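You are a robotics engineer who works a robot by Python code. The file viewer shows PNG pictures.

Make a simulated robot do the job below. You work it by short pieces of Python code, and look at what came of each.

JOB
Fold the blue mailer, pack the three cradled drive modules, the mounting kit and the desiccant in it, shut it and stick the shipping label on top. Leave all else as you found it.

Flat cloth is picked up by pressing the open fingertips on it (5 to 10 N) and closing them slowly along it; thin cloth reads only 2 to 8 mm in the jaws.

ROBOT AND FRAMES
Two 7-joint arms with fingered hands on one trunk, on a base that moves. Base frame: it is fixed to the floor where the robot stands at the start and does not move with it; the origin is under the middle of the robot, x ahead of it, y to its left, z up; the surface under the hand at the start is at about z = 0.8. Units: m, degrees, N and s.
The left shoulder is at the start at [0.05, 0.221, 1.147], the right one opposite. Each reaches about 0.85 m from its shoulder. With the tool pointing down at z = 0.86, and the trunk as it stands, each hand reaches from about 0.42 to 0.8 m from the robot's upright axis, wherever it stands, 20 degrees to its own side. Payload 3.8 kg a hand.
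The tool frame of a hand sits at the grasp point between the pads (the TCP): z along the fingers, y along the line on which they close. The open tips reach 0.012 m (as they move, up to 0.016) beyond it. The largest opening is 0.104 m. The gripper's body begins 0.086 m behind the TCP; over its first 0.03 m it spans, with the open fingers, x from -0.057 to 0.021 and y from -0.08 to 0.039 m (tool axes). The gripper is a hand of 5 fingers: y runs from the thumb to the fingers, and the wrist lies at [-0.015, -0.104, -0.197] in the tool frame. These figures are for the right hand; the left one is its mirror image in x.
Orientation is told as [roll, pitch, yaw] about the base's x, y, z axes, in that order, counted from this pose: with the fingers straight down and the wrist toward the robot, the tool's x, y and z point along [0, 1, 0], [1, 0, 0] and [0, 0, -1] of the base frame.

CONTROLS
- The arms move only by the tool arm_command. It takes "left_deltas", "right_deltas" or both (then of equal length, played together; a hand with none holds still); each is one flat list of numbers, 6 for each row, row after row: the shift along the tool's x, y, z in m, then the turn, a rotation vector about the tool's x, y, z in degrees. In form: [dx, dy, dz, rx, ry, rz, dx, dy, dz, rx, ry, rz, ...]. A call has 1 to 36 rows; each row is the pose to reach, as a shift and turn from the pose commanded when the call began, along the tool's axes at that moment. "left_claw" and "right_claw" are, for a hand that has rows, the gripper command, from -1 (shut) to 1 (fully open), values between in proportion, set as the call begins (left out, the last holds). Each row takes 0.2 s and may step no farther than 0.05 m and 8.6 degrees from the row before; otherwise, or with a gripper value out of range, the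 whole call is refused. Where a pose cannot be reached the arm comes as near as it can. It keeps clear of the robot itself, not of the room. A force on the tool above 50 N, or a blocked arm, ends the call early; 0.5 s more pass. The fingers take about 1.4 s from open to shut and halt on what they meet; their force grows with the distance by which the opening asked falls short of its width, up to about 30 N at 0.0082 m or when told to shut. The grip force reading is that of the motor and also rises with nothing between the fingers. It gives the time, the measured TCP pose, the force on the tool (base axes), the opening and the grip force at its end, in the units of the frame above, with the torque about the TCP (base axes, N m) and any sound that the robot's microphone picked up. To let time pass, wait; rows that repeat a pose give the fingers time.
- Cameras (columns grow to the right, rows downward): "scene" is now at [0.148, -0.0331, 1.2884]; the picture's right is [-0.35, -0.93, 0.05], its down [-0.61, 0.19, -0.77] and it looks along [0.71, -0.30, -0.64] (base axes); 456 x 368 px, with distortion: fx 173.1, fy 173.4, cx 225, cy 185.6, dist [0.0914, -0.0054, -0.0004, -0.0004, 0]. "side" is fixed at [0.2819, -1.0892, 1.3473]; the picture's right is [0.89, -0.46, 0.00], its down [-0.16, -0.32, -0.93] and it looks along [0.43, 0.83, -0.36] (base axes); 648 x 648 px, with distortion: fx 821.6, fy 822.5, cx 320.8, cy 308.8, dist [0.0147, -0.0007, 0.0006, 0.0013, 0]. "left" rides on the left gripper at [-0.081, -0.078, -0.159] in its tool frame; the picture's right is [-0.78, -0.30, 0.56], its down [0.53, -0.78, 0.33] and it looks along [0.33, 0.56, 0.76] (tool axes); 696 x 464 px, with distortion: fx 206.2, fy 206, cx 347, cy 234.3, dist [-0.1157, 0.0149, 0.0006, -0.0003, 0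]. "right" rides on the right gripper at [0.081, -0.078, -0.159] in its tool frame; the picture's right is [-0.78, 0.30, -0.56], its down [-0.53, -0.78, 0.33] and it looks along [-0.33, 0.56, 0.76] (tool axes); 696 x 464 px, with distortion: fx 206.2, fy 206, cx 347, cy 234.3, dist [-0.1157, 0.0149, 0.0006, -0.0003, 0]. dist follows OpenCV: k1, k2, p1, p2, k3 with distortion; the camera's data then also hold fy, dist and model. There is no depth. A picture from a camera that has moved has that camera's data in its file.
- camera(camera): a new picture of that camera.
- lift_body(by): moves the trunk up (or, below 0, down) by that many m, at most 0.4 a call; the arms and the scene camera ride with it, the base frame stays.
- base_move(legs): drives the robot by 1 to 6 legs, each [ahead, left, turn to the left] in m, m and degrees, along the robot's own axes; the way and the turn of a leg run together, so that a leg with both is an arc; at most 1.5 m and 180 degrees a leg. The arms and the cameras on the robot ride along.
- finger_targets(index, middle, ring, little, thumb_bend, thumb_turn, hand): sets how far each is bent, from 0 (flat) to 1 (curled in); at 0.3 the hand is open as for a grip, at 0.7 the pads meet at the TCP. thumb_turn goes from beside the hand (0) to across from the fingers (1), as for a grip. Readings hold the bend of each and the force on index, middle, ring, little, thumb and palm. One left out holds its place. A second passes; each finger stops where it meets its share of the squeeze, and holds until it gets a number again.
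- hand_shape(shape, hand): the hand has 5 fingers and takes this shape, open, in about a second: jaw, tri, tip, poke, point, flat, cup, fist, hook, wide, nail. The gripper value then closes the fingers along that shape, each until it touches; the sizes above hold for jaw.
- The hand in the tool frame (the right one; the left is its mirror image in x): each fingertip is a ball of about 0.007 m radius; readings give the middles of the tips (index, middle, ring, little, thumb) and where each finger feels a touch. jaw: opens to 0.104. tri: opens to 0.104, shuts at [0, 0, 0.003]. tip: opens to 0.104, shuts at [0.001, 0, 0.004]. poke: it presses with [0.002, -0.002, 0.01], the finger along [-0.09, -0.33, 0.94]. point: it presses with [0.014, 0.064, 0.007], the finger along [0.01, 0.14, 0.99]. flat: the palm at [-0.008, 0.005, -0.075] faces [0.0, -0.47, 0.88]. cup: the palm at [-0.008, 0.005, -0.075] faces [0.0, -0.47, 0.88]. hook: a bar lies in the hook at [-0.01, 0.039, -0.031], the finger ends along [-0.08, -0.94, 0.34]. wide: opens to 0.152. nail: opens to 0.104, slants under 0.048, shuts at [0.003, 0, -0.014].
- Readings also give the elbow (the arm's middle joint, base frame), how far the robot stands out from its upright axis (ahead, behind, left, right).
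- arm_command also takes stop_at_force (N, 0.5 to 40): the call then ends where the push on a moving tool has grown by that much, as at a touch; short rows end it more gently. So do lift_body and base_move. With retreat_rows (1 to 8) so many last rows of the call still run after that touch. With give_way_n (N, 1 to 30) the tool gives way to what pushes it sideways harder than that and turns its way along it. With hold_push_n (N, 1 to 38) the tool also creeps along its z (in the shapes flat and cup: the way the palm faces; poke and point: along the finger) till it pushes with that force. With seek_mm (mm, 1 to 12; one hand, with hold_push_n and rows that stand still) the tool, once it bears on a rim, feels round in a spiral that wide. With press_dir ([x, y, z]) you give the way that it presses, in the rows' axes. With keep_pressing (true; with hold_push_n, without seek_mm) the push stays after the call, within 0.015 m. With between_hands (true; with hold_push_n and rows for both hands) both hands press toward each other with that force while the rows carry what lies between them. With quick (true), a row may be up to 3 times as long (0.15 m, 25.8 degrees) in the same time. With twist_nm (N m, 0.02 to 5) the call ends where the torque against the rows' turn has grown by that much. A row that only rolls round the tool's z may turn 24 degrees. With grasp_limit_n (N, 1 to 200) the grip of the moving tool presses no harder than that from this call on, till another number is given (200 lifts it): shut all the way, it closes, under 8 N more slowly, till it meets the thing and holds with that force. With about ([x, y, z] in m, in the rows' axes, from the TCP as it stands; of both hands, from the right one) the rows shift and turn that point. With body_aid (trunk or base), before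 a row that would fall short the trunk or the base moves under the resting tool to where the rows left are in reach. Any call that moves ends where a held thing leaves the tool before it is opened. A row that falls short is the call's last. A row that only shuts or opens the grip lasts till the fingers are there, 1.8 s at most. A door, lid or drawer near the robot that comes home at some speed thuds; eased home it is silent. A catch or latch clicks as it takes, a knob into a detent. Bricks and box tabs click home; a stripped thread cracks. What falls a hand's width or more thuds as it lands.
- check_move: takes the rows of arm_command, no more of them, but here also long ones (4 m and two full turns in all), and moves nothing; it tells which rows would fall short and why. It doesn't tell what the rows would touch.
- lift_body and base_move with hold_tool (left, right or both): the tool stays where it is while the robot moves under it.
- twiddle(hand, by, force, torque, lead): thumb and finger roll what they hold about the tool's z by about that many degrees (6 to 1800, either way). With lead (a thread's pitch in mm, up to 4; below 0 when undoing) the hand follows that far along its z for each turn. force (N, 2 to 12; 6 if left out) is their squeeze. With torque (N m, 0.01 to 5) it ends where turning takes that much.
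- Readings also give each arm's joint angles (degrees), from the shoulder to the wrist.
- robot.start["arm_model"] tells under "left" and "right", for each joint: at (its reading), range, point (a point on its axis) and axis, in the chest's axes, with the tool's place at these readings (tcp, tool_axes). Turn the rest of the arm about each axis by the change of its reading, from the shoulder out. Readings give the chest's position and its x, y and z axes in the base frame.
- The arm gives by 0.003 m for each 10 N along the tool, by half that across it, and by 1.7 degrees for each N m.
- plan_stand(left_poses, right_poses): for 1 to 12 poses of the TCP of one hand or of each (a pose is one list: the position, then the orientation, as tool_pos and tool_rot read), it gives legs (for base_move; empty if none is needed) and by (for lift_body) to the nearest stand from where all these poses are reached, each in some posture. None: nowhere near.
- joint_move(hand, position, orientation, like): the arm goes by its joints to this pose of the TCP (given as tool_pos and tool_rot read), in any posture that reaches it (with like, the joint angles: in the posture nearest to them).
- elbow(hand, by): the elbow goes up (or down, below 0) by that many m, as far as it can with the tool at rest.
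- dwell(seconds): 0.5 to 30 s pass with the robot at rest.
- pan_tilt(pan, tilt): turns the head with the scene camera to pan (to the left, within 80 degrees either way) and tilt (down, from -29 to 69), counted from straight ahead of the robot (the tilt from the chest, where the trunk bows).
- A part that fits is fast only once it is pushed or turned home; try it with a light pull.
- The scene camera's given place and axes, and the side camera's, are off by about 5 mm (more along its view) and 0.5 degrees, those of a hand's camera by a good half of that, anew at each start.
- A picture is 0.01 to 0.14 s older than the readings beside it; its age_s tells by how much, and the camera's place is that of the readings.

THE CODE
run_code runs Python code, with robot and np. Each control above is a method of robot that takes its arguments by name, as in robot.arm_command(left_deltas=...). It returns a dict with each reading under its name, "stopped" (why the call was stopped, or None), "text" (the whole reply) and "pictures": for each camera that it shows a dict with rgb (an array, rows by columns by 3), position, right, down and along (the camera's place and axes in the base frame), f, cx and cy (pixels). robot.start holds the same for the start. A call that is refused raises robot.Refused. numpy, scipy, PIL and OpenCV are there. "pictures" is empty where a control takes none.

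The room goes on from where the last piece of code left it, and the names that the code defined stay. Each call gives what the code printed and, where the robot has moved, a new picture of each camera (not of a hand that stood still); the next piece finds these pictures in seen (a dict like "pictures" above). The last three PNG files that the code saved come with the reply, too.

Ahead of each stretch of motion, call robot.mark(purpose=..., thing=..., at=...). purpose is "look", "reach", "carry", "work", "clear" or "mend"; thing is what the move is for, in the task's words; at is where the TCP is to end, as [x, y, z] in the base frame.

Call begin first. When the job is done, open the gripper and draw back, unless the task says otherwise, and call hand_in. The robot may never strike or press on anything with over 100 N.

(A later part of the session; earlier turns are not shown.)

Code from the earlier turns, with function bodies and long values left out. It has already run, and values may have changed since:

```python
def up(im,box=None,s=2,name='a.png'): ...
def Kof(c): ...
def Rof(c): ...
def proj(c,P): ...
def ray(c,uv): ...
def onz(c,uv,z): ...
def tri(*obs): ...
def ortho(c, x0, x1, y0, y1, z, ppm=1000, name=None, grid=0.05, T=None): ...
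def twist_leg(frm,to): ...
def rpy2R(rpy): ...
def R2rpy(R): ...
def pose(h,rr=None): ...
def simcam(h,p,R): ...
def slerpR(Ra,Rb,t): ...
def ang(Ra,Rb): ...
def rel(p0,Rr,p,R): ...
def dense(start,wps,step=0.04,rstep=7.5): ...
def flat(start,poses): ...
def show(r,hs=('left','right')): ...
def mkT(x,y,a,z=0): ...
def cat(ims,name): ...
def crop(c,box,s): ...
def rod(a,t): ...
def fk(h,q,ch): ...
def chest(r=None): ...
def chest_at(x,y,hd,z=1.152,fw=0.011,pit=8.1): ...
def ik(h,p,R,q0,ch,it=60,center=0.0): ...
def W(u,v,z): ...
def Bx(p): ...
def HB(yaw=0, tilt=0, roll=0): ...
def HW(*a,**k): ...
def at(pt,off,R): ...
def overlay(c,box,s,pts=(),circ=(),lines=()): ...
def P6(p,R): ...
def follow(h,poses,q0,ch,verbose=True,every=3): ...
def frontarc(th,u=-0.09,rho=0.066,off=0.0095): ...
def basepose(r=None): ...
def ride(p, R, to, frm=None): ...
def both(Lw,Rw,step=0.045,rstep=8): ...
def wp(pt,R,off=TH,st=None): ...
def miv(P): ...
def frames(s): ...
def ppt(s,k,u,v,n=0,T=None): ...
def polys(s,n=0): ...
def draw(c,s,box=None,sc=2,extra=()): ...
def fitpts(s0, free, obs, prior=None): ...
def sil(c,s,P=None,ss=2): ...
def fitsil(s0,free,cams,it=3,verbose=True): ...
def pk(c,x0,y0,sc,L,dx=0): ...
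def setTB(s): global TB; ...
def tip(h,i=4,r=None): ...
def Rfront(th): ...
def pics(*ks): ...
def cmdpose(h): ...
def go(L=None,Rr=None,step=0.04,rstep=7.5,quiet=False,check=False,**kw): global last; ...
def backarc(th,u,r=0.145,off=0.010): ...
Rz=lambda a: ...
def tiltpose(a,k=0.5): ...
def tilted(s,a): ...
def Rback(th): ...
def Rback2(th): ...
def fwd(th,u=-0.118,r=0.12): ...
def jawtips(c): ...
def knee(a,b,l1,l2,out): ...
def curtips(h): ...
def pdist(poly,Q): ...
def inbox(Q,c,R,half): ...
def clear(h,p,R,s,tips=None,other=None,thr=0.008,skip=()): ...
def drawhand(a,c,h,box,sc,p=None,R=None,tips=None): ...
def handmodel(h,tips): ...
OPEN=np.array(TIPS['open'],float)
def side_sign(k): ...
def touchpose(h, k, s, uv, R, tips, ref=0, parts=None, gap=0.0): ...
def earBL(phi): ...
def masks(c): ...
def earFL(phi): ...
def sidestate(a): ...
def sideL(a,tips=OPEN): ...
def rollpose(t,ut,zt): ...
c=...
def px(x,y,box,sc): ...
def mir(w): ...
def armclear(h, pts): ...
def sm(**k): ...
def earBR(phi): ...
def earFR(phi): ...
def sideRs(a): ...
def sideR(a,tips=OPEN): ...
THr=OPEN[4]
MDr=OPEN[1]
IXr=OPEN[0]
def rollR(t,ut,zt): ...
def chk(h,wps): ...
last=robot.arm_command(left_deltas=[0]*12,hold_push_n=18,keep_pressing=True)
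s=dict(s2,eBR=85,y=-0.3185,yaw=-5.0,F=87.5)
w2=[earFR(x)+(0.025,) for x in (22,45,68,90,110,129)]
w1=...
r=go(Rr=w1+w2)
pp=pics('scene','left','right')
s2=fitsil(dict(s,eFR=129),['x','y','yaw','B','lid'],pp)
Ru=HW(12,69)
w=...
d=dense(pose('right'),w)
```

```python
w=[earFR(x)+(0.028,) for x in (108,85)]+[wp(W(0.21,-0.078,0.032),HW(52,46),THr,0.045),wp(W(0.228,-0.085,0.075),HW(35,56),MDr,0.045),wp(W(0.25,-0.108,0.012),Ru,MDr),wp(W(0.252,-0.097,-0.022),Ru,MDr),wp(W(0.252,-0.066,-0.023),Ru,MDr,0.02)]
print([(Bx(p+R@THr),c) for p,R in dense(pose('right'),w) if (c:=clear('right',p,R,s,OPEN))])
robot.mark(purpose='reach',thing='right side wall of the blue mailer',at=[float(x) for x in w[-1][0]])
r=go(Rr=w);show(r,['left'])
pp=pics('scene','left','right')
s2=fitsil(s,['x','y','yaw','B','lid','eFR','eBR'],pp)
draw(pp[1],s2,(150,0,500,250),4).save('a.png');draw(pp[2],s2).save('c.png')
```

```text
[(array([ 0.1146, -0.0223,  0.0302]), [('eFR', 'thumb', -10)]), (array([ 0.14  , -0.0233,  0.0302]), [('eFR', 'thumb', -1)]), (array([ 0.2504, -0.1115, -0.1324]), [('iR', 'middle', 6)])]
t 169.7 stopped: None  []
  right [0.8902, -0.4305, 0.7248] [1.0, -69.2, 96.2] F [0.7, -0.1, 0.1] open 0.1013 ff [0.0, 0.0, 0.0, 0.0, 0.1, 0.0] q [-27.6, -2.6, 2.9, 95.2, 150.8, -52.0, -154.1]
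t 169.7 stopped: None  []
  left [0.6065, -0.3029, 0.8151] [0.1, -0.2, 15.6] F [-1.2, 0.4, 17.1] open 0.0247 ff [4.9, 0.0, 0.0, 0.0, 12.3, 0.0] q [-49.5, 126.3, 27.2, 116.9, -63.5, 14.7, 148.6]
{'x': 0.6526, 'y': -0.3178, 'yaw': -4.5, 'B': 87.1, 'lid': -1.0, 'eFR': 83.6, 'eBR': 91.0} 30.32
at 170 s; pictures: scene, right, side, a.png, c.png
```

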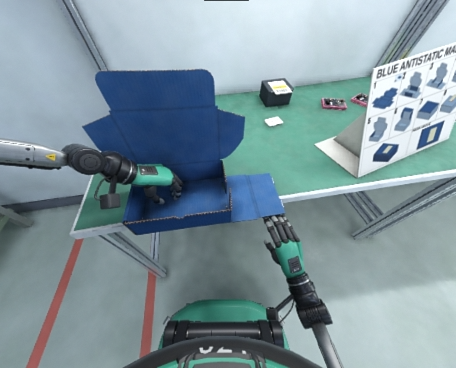

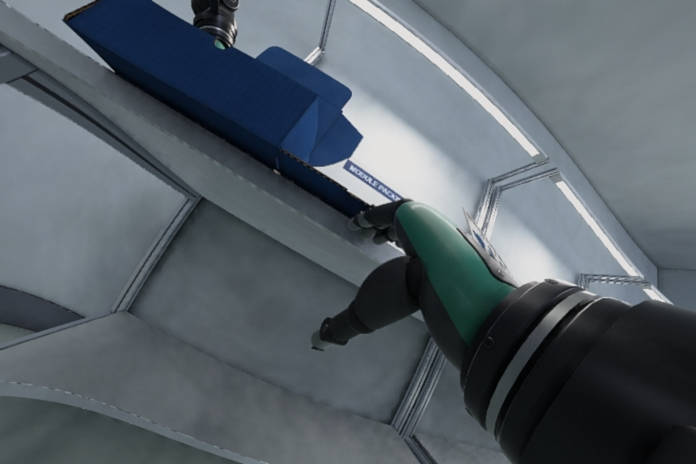

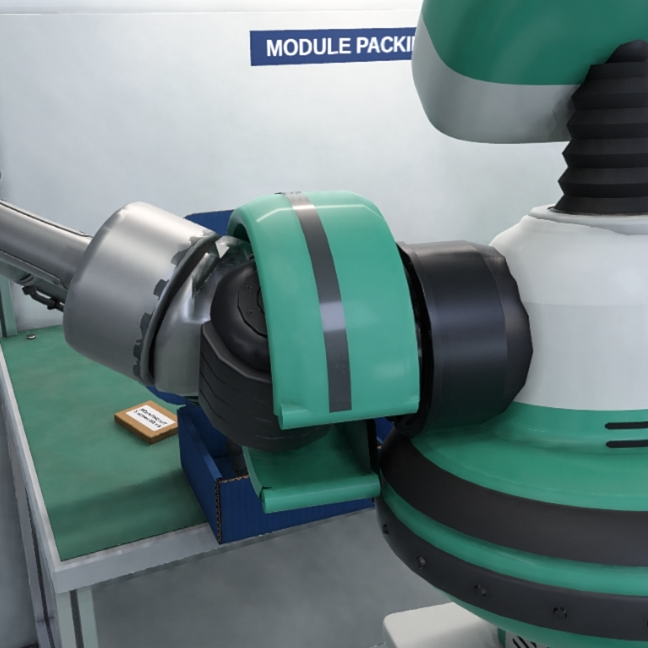

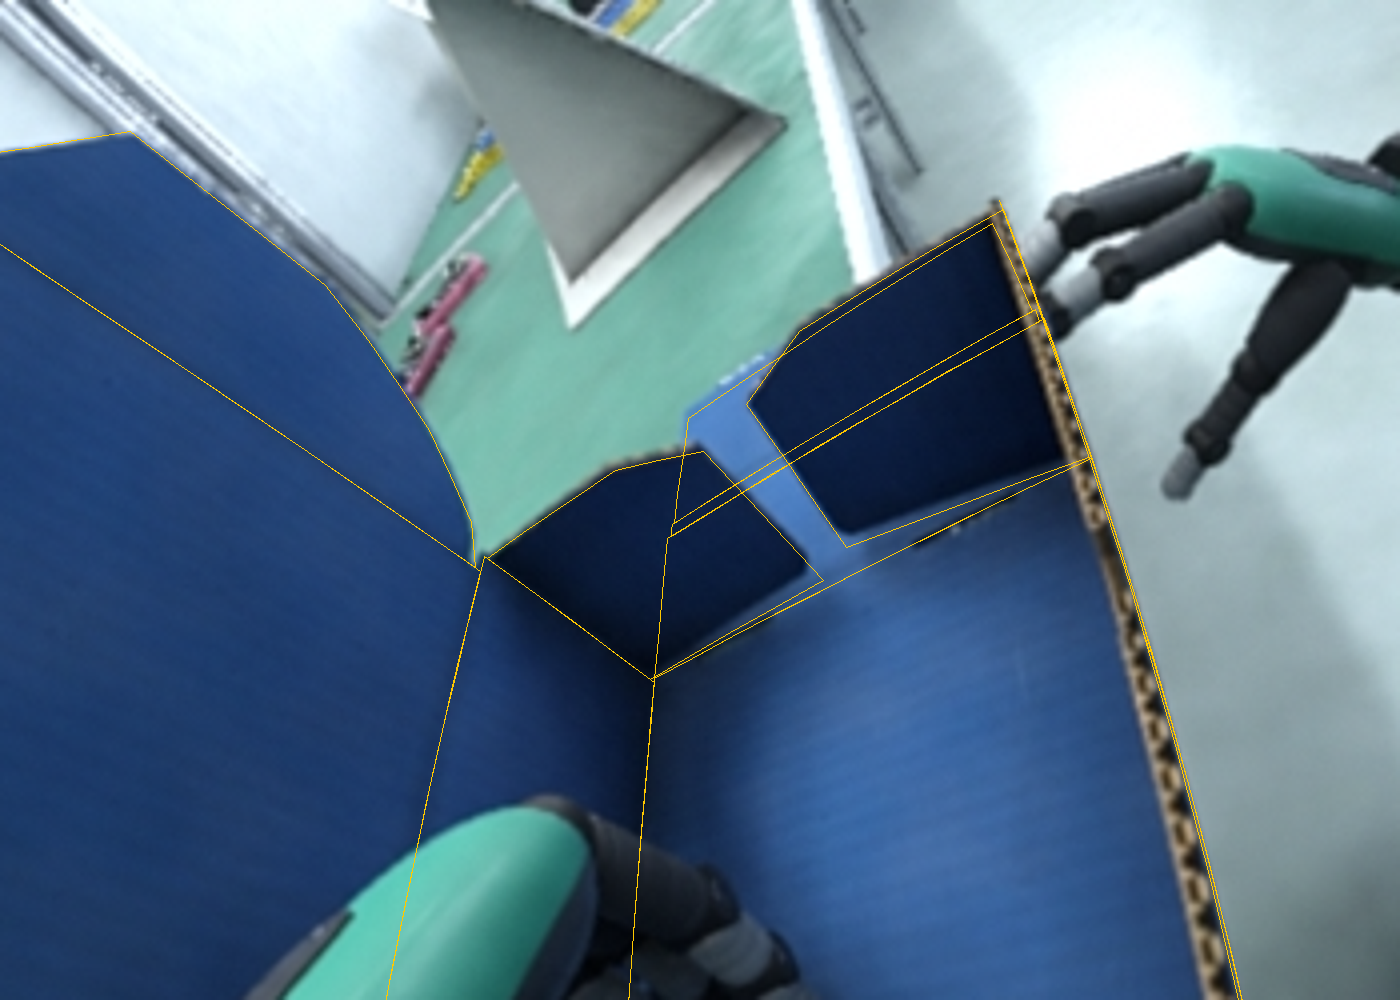

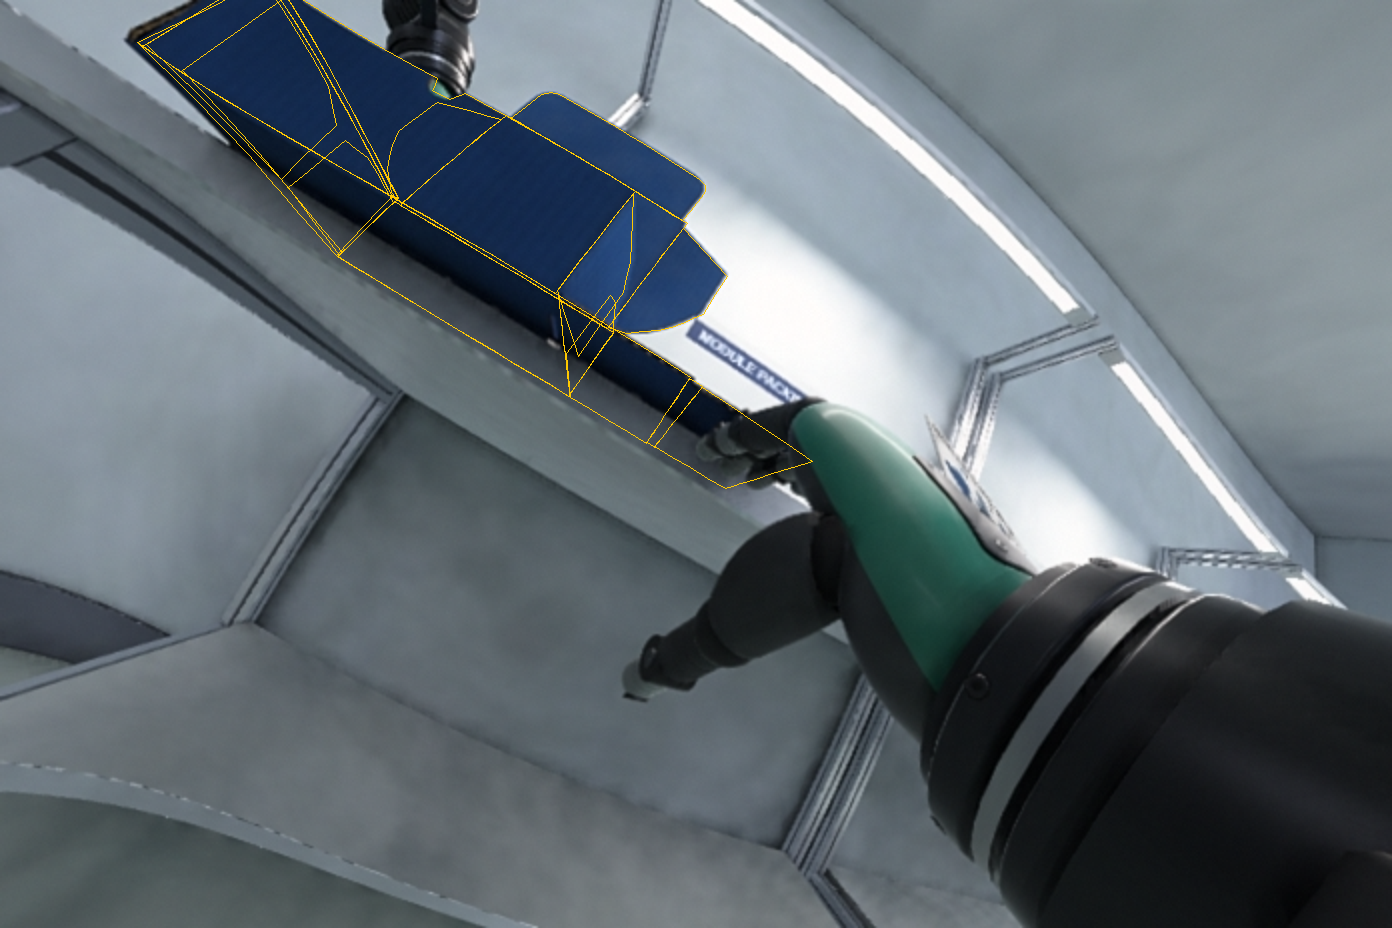

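```python
s=s2;setTB(s)
w=[sideR(a)+(0.018,) for a in (2,8,14,22,33,45,58)]+[sideR(a)+(0.022,) for a in (70,84)]
robot.mark(purpose='work',thing='right side wall of the blue mailer',at=[float(x) for x in sideR(140)[0]])
r=go(Rr=w);show(r,['left']);print(last.get('right_touch'))
pp=pics('scene','left','right')
s2=fitsil(dict(s,**sideRs(84)),['x','y','yaw','sR','pR','iR'],pp)
draw(pp[1],s2,(150,0,500,250),4).save('a.png');draw(pp[2],s2).save('c.png')
```

```text
t 173.0 stopped: None  []
  right [0.862, -0.3886, 0.8835] [0.1, -53.3, 148.0] F [1.6, -0.4, 0.5] open 0.1004 ff [0.9, 0.1, 0.0, 0.0, 0.1, 0.0] q [-1.6, 49.3, -11.6, 114.8, 135.7, -44.8, -91.8]
t 173.0 stopped: None  []
  left [0.6065, -0.3031, 0.8154] [0.1, -0.1, 15.5] F [-0.1, -0.6, 19.2] open 0.0229 ff [6.1, 0.0, 0.0, 0.1, 13.4, 0.1] q [-49.2, 126.4, 27.0, 117.0, -63.5, 14.8, 148.6]
[[0.0095, 0.0584, 0.0098], None, None, None, None]
{'x': 0.6538, 'y': -0.3178, 'yaw': -4.5, 'sR': 64.1, 'pR': 11.4, 'iR': 10.3} 31.13
at 173 s; pictures: scene, right, side, a.png, c.png
```

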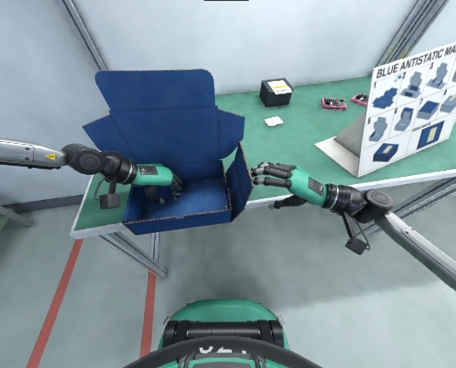

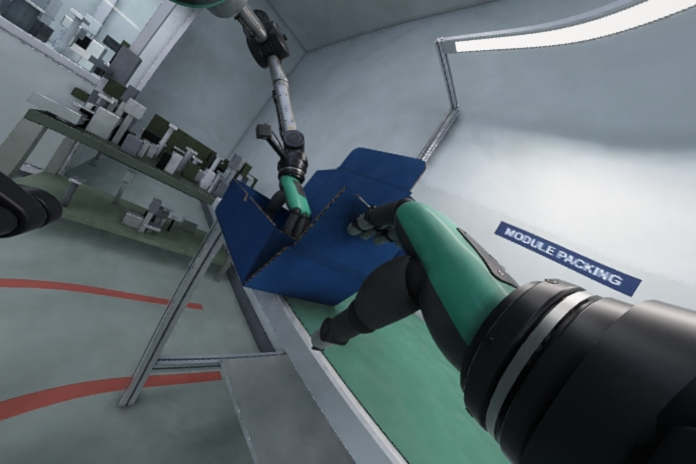

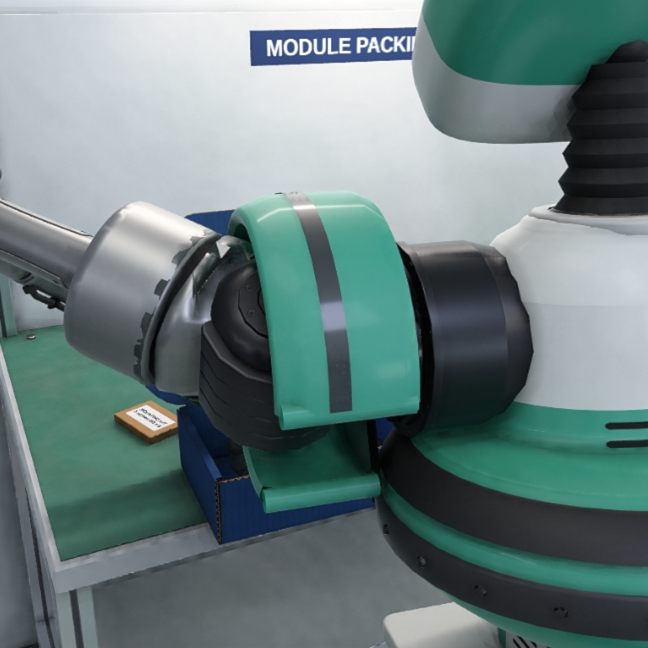

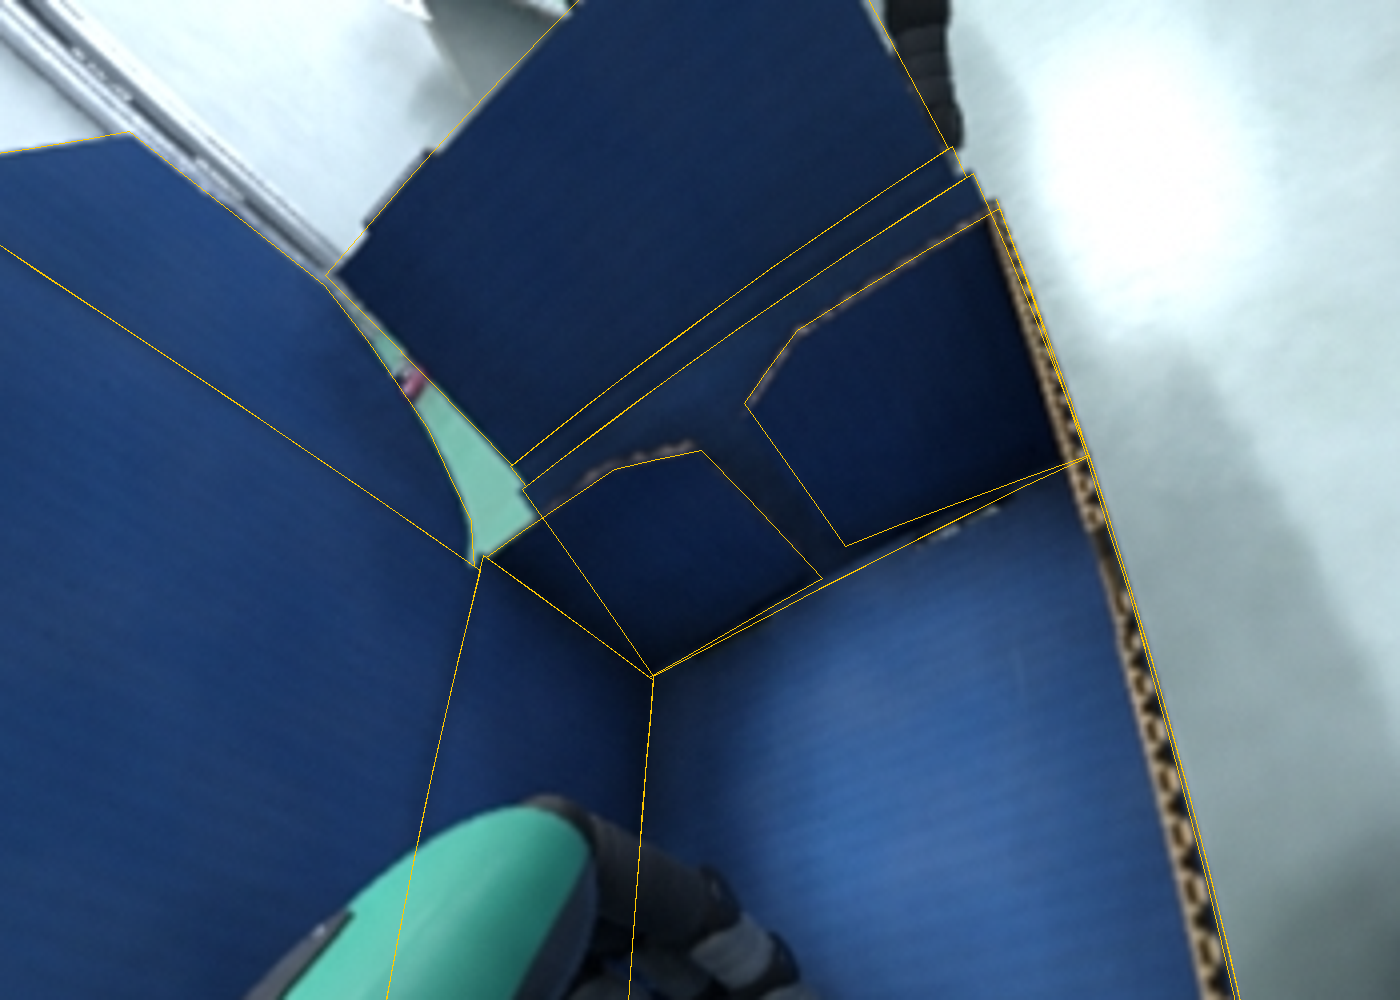

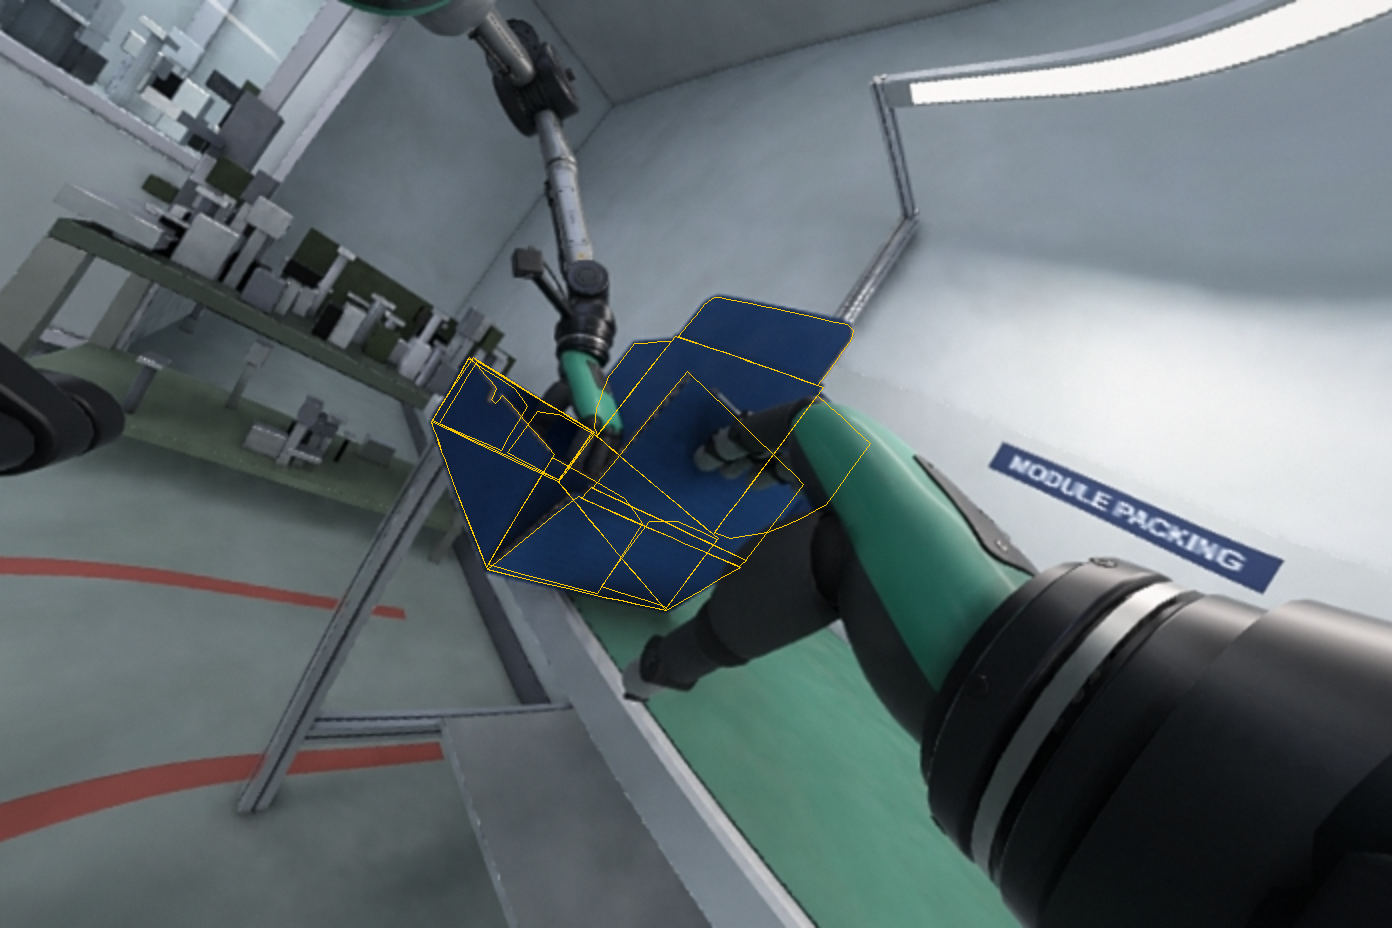

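```python
s.update(x=0.6532,eFR=90,eBR=90);setTB(s)
def panelangle(p,R,tp,a0=100):
    for a in range(a0,272,2):
        ss=dict(s,**sideRs(a));c=clear('right',p,R,ss,tp,thr=0.006);Rk,tk=frames(ss)['iR']
        loc=Rk.T@(p+R@tp[1]-tk)
        if not any(x[0]=='iR' and x[2]<0 and not x[1].startswith('thumb') for x in c) and loc[2]<0: break
    return a,np.round(loc,3),c
for a in (98,112,126,140):
    p,R=sideR(a);print(a,Bx(p),Bx(p+R@MDr),Bx(p+R@THr))
tp=jawtips(0.1);print(tp[[1,4]])
for t,ut,zt in ((38,0.15,0.078),(34,0.143,0.072),(27,0.14,0.061),(15,0.14,0.057),(3,0.14,0.052),(-8,0.14,0.046)):
    p,R=wp(W(ut,-0.016,zt),HW(89,t),tp[4]);print(t,Bx(p),Bx(p+R@tp[1]),*panelangle(p,R,tp))
```

```text
98 [ 0.1859 -0.0468  0.0991] [ 0.1504 -0.0233  0.1416] [ 0.2206 -0.0585  0.0528]
112 [ 0.1553 -0.0364  0.1023] [ 0.1141 -0.018   0.142 ] [ 0.1943 -0.0433  0.0585]
126 [ 0.1442 -0.0321  0.0997] [ 0.1001 -0.0156  0.1371] [ 0.1856 -0.0373  0.058 ]
140 [ 0.1345 -0.0276  0.094 ] [ 0.0877 -0.0132  0.129 ] [ 0.1782 -0.0307  0.0545]
[[-0.011   0.0356  0.004 ]
 [ 0.     -0.036   0.0024]]
38 [ 0.1231 -0.0155  0.1021] [ 0.0928 -0.004   0.1209] 144 [ 0.258 -0.004 -0.009] [('iR', 'middle', 0)]
34 [ 0.1145 -0.0155  0.0942] [ 0.0829 -0.0039  0.1108] 160 [ 0.259 -0.004 -0.009] [('iR', 'middle', 0)]
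27 [ 0.109  -0.0155  0.0795] [ 0.0757 -0.0039  0.0921] 184 [ 0.259 -0.004 -0.009] [('eFR', 'thumb', 5), ('sR', 'thumb', 4), ('iR', 'middle', 1)]
15 [ 0.1058 -0.0154  0.0687] [ 0.0706 -0.0038  0.074 ] 202 [ 0.264 -0.004 -0.009] [('eFR', 'thumb', 5), ('sR', 'thumb', 4), ('iR', 'middle', 0)]
3 [ 0.1041 -0.0154  0.0563] [ 0.0686 -0.0038  0.0542] 218 [ 0.273 -0.004 -0.008] [('eFR', 'thumb', 5), ('sR', 'thumb', 4), ('iR', 'middle', 0)]
-8 [ 0.104  -0.0154  0.0434] [ 0.0695 -0.0038  0.0345] 232 [ 0.283 -0.004 -0.009] [('eFR', 'thumb', 5), ('sR', 'thumb', 4), ('iR', 'middle', 1)]
at 173 s; pictures: none, as the robot has not moved
```

```python
robot.mark(purpose='work',thing='right side wall of the blue mailer',at=[float(x) for x in sideR(126)[0]])
r=go(Rr=[sideR(a)+(0.022,) for a in (98,112,126)],quiet=True)
w=[wp(W(ut,-0.016,zt),HW(89,t),tp[4],0.011) for t,ut,zt in ((38,0.15,0.078),(34,0.143,0.072),(27,0.14,0.061),(15,0.14,0.057))]
robot.mark(purpose='work',thing='blue mailer: right inner panel',at=[float(x) for x in w[-1][0]])
r=go(Rr=w,rstep=5,right_claw=0.1);show(r,['left']);print(last.get('right_touch'),Bx(tip('right',1)),Bx(tip('right',4)))
pp=pics('scene','left','right')
s2=dict(s,**sideRs(202))
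crop(pp[1],(150,0,500,250),4).save('a.png');draw(pp[2],s2).save('c.png')
```

```text
t 177.0 stopped: None  []
  right [0.7581, -0.343, 0.8693] [0.3, -15.2, 174.5] F [0.3, 0.2, 1.2] open 0.0573 ff [0.1, 1.8, 0.0, 0.1, 0.0, 0.0] q [54.8, 36.9, -55.3, 102.2, 96.5, -64.9, -50.7]
t 177.0 stopped: None  []
  left [0.606, -0.3023, 0.8149] [0.0, 0.0, 15.4] F [-1.5, 0.1, 20.0] open 0.0268 ff [4.8, 0.1, 0.1, 0.1, 14.8, 0.0] q [-49.1, 126.6, 26.9, 117.0, -63.4, 14.9, 148.6]
[None, [-0.0131, 0.036, 0.013], None, None, None] [ 0.07   -0.0054  0.075 ] [ 0.1421 -0.0175  0.057 ]
at 177 s; pictures: scene, right, left, side, a.png, c.png
```

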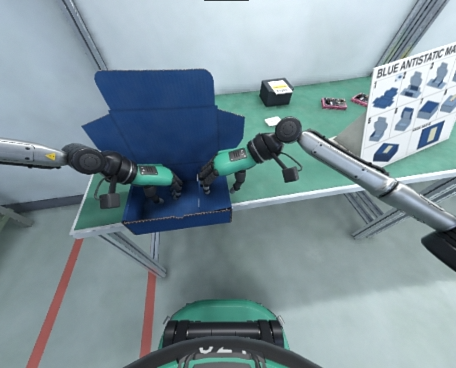

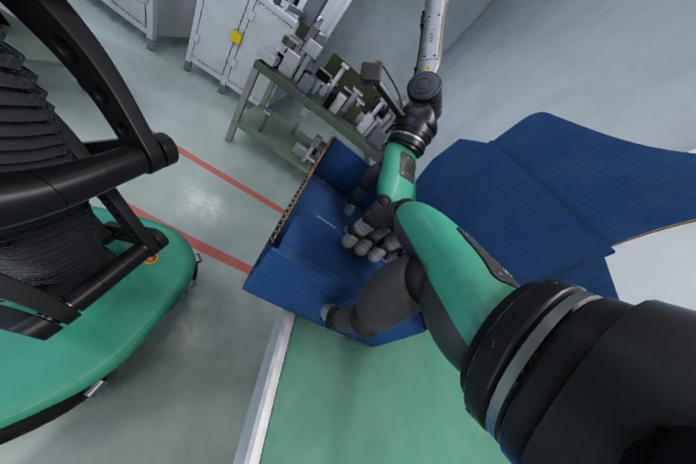

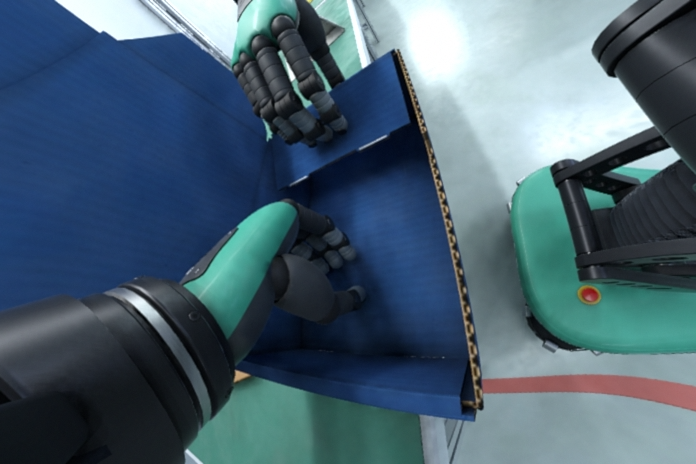

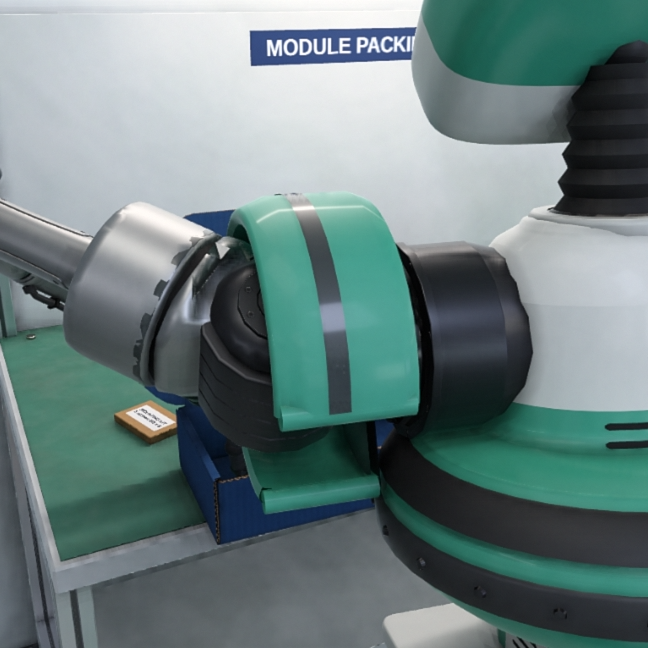

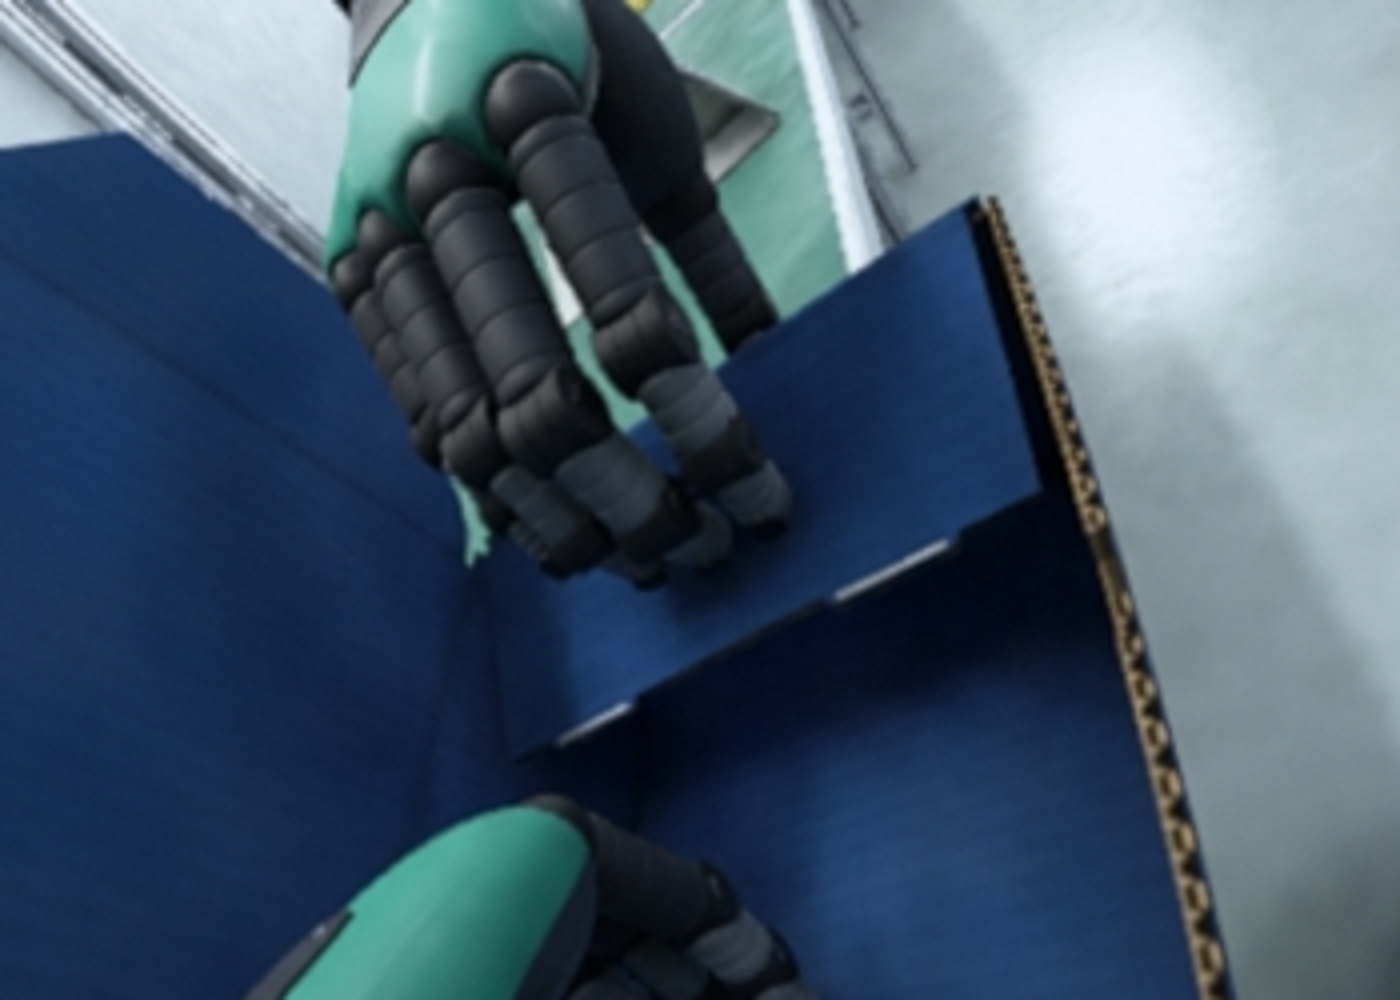

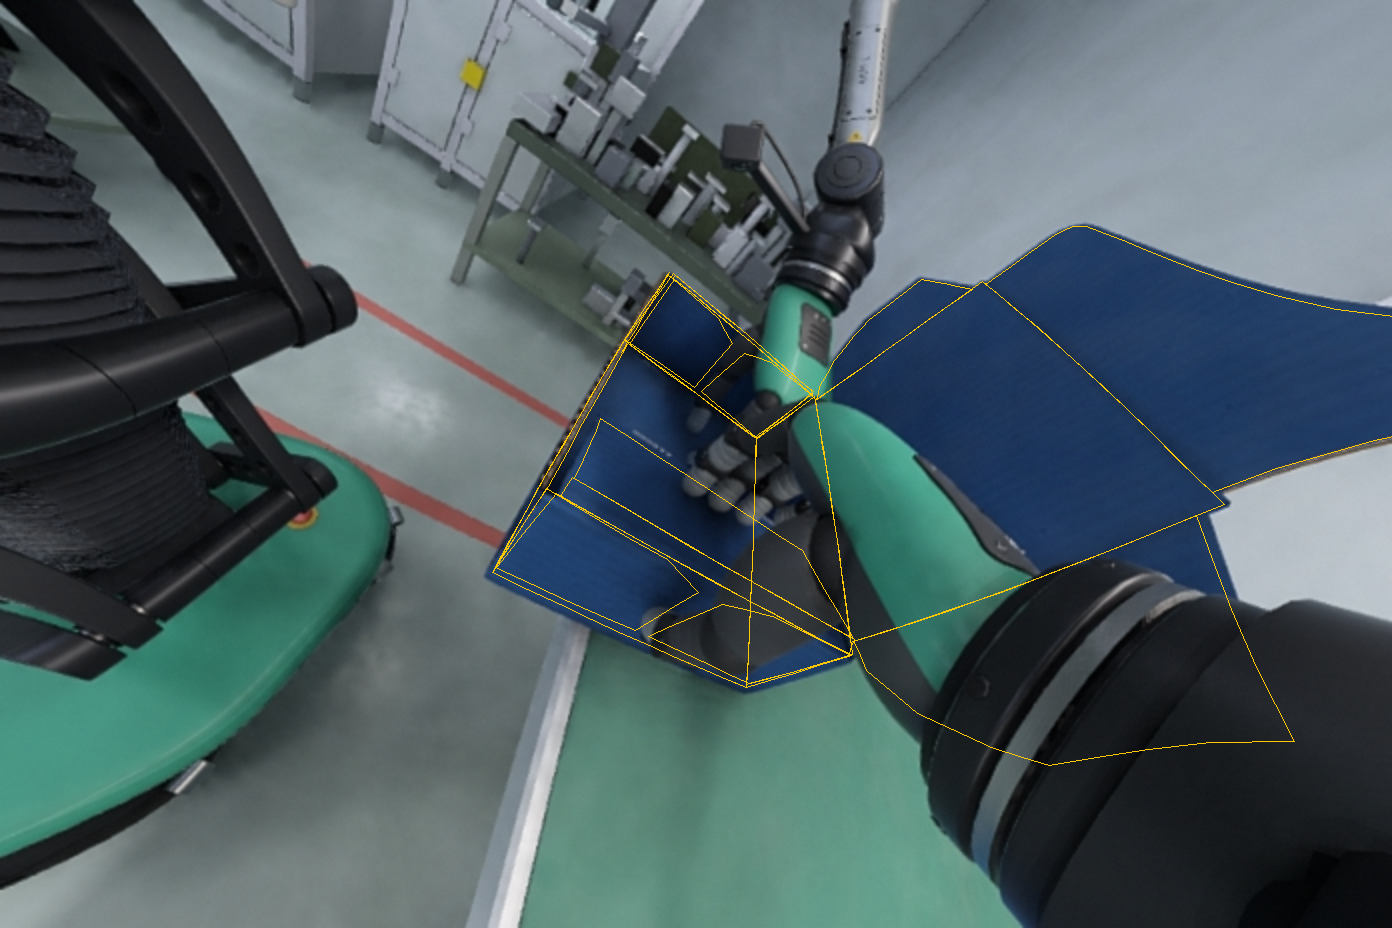

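```python
robot.mark(purpose='work',thing='blue mailer: right inner panel tabs',at=[float(x) for x in W(0.128,-0.01,0.028)])
w=[wp(W(ut,-0.016,zt),HW(90,t),tp[4],0.011) for t,ut,zt in ((3,0.14,0.052),(-8,0.1405,0.046))]
r=go(Rr=w,rstep=5,quiet=True);print(Bx(tip('right',1)),Bx(tip('right',4)),r['right_finger forces'])
Rq=HW(92,-8);pe=W(0.128,-0.010,0.028)
r=go(Rr=[(W(0.116,-0.012,0.033),Rq,0.006),(W(0.123,-0.010,0.028),Rq,0.005),(pe,Rq,0.0018)]+[(pe,Rq)]*5,right_claw=-1)
print([l for l in r['text'].split('\n') if 'heard' in l or 'right_grip' in l]);show(r,['left'])
pp=pics('left');crop(pp[0],(150,0,500,250),4).save('a.png')
```

```text
[ 0.0659 -0.0039  0.0363] [ 0.1385 -0.0146  0.0483] [0.3, 1.9, 0.1, 0.0, 0.0, 0.0]
t 181.7 stopped: None  []
  right [0.7805, -0.3376, 0.8278] [-0.3, 8.0, 177.4] F [-3.8, -0.3, 2.1] open 0.0378 ff [1.0, 0.3, 0.5, 1.5, 0.0, 0.0] q [64.3, 31.2, -66.3, 98.2, 81.1, -75.7, -42.2]
['right_grip_force: 0.1']
t 181.7 stopped: None  []
  left [0.6058, -0.302, 0.8152] [0.0, -0.1, 15.4] F [-2.0, 1.3, 17.7] open 0.0245 ff [4.8, 0.0, 0.0, 0.0, 12.6, 0.0] q [-49.1, 126.5, 27.0, 116.9, -63.3, 15.0, 148.4]
at 182 s; pictures: scene, right, side, a.png
```

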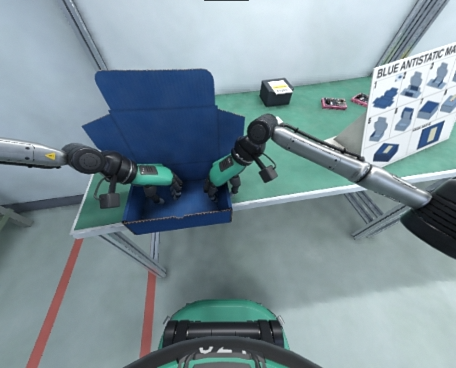

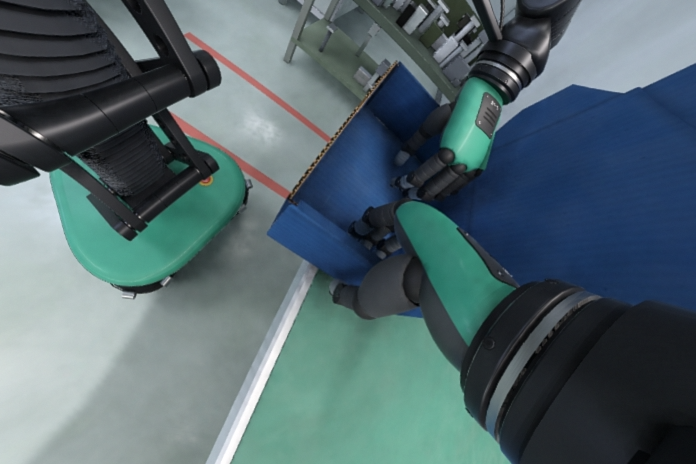

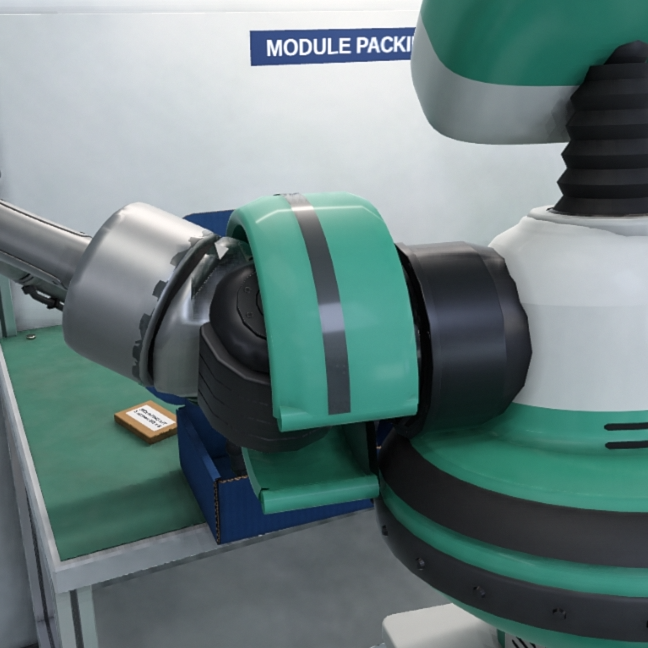

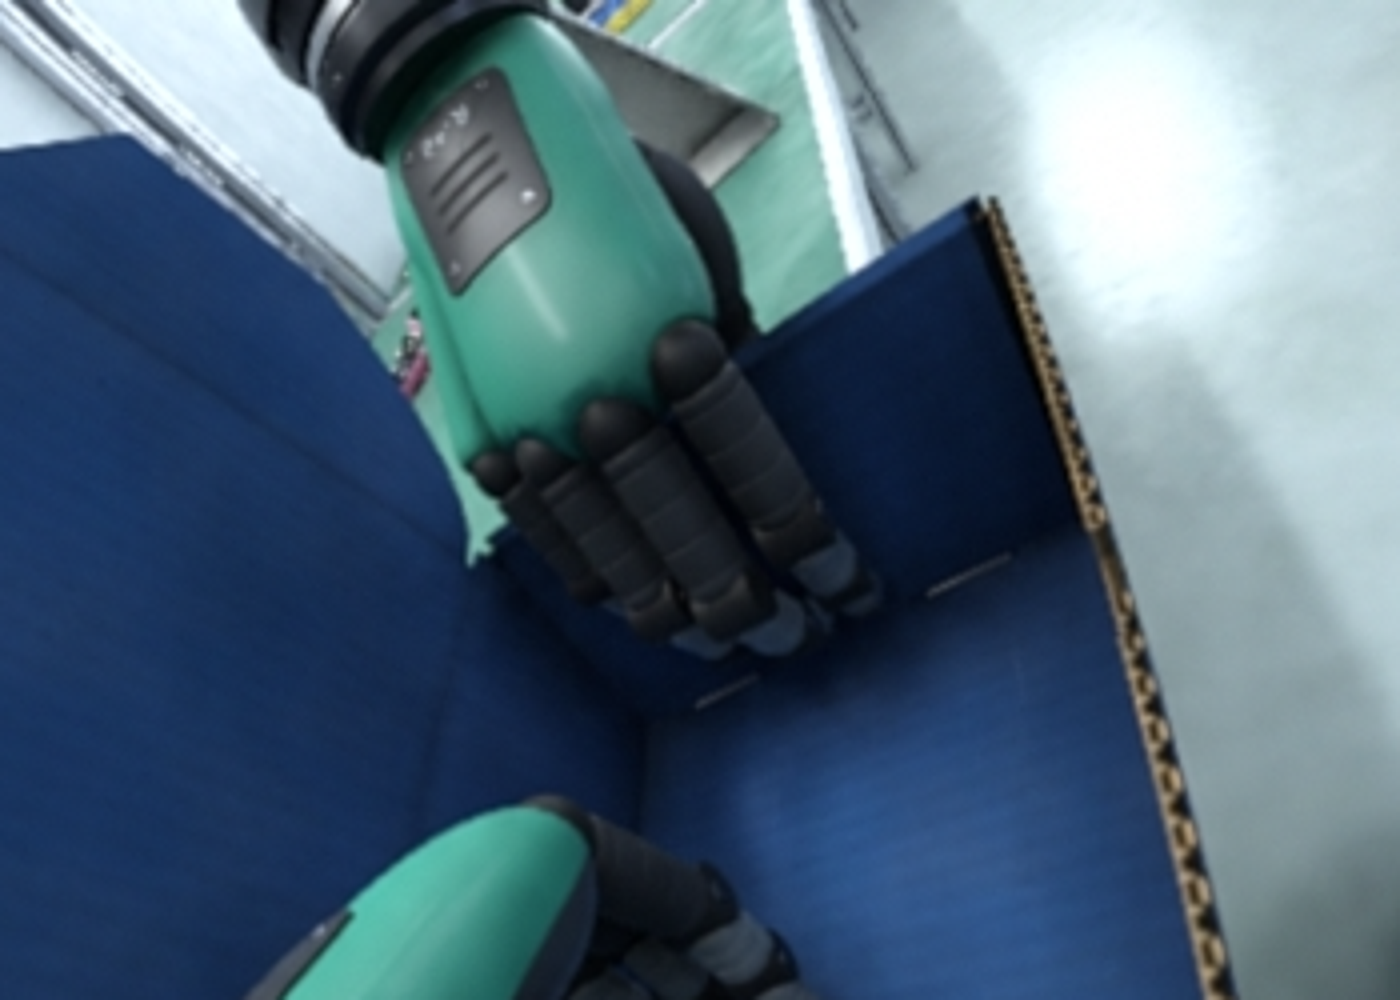

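```python
last=robot.dwell(seconds=3);show(last,['right']);print([l for l in last['text'].split('\n') if 'heard' in l or 'right_grip' in l or 'right_bend' in l or 'right_fingertips' in l])
pp=pics('left');crop(pp[0],(150,0,500,250),4).save('a.png')
```

```text
t 185.7 stopped: None  []
  right [0.7856, -0.3358, 0.8254] [0.0, 8.3, 177.4] F [8.0, 0.1, 0.9] open 0.0151 ff [10.1, 3.1, 1.8, 0.1, 23.7, 0.1] q [64.2, 31.6, -66.2, 98.0, 81.3, -76.0, -42.7]
['right_grip_force: 29.7', 'right_bend: [0.58, 0.58, 0.59, 0.58, 0.71, 1.0]', 'right_fingertips: [[0.0069, 0.0227, 0.0028], [-0.0105, 0.0222, 0.0035], [-0.0275, 0.0216, -0.0005], [-0.0422, 0.025, -0.0128], [0.0015, 0.0037, 0.0006]]']
at 186 s; pictures: scene, right, side, a.png
```

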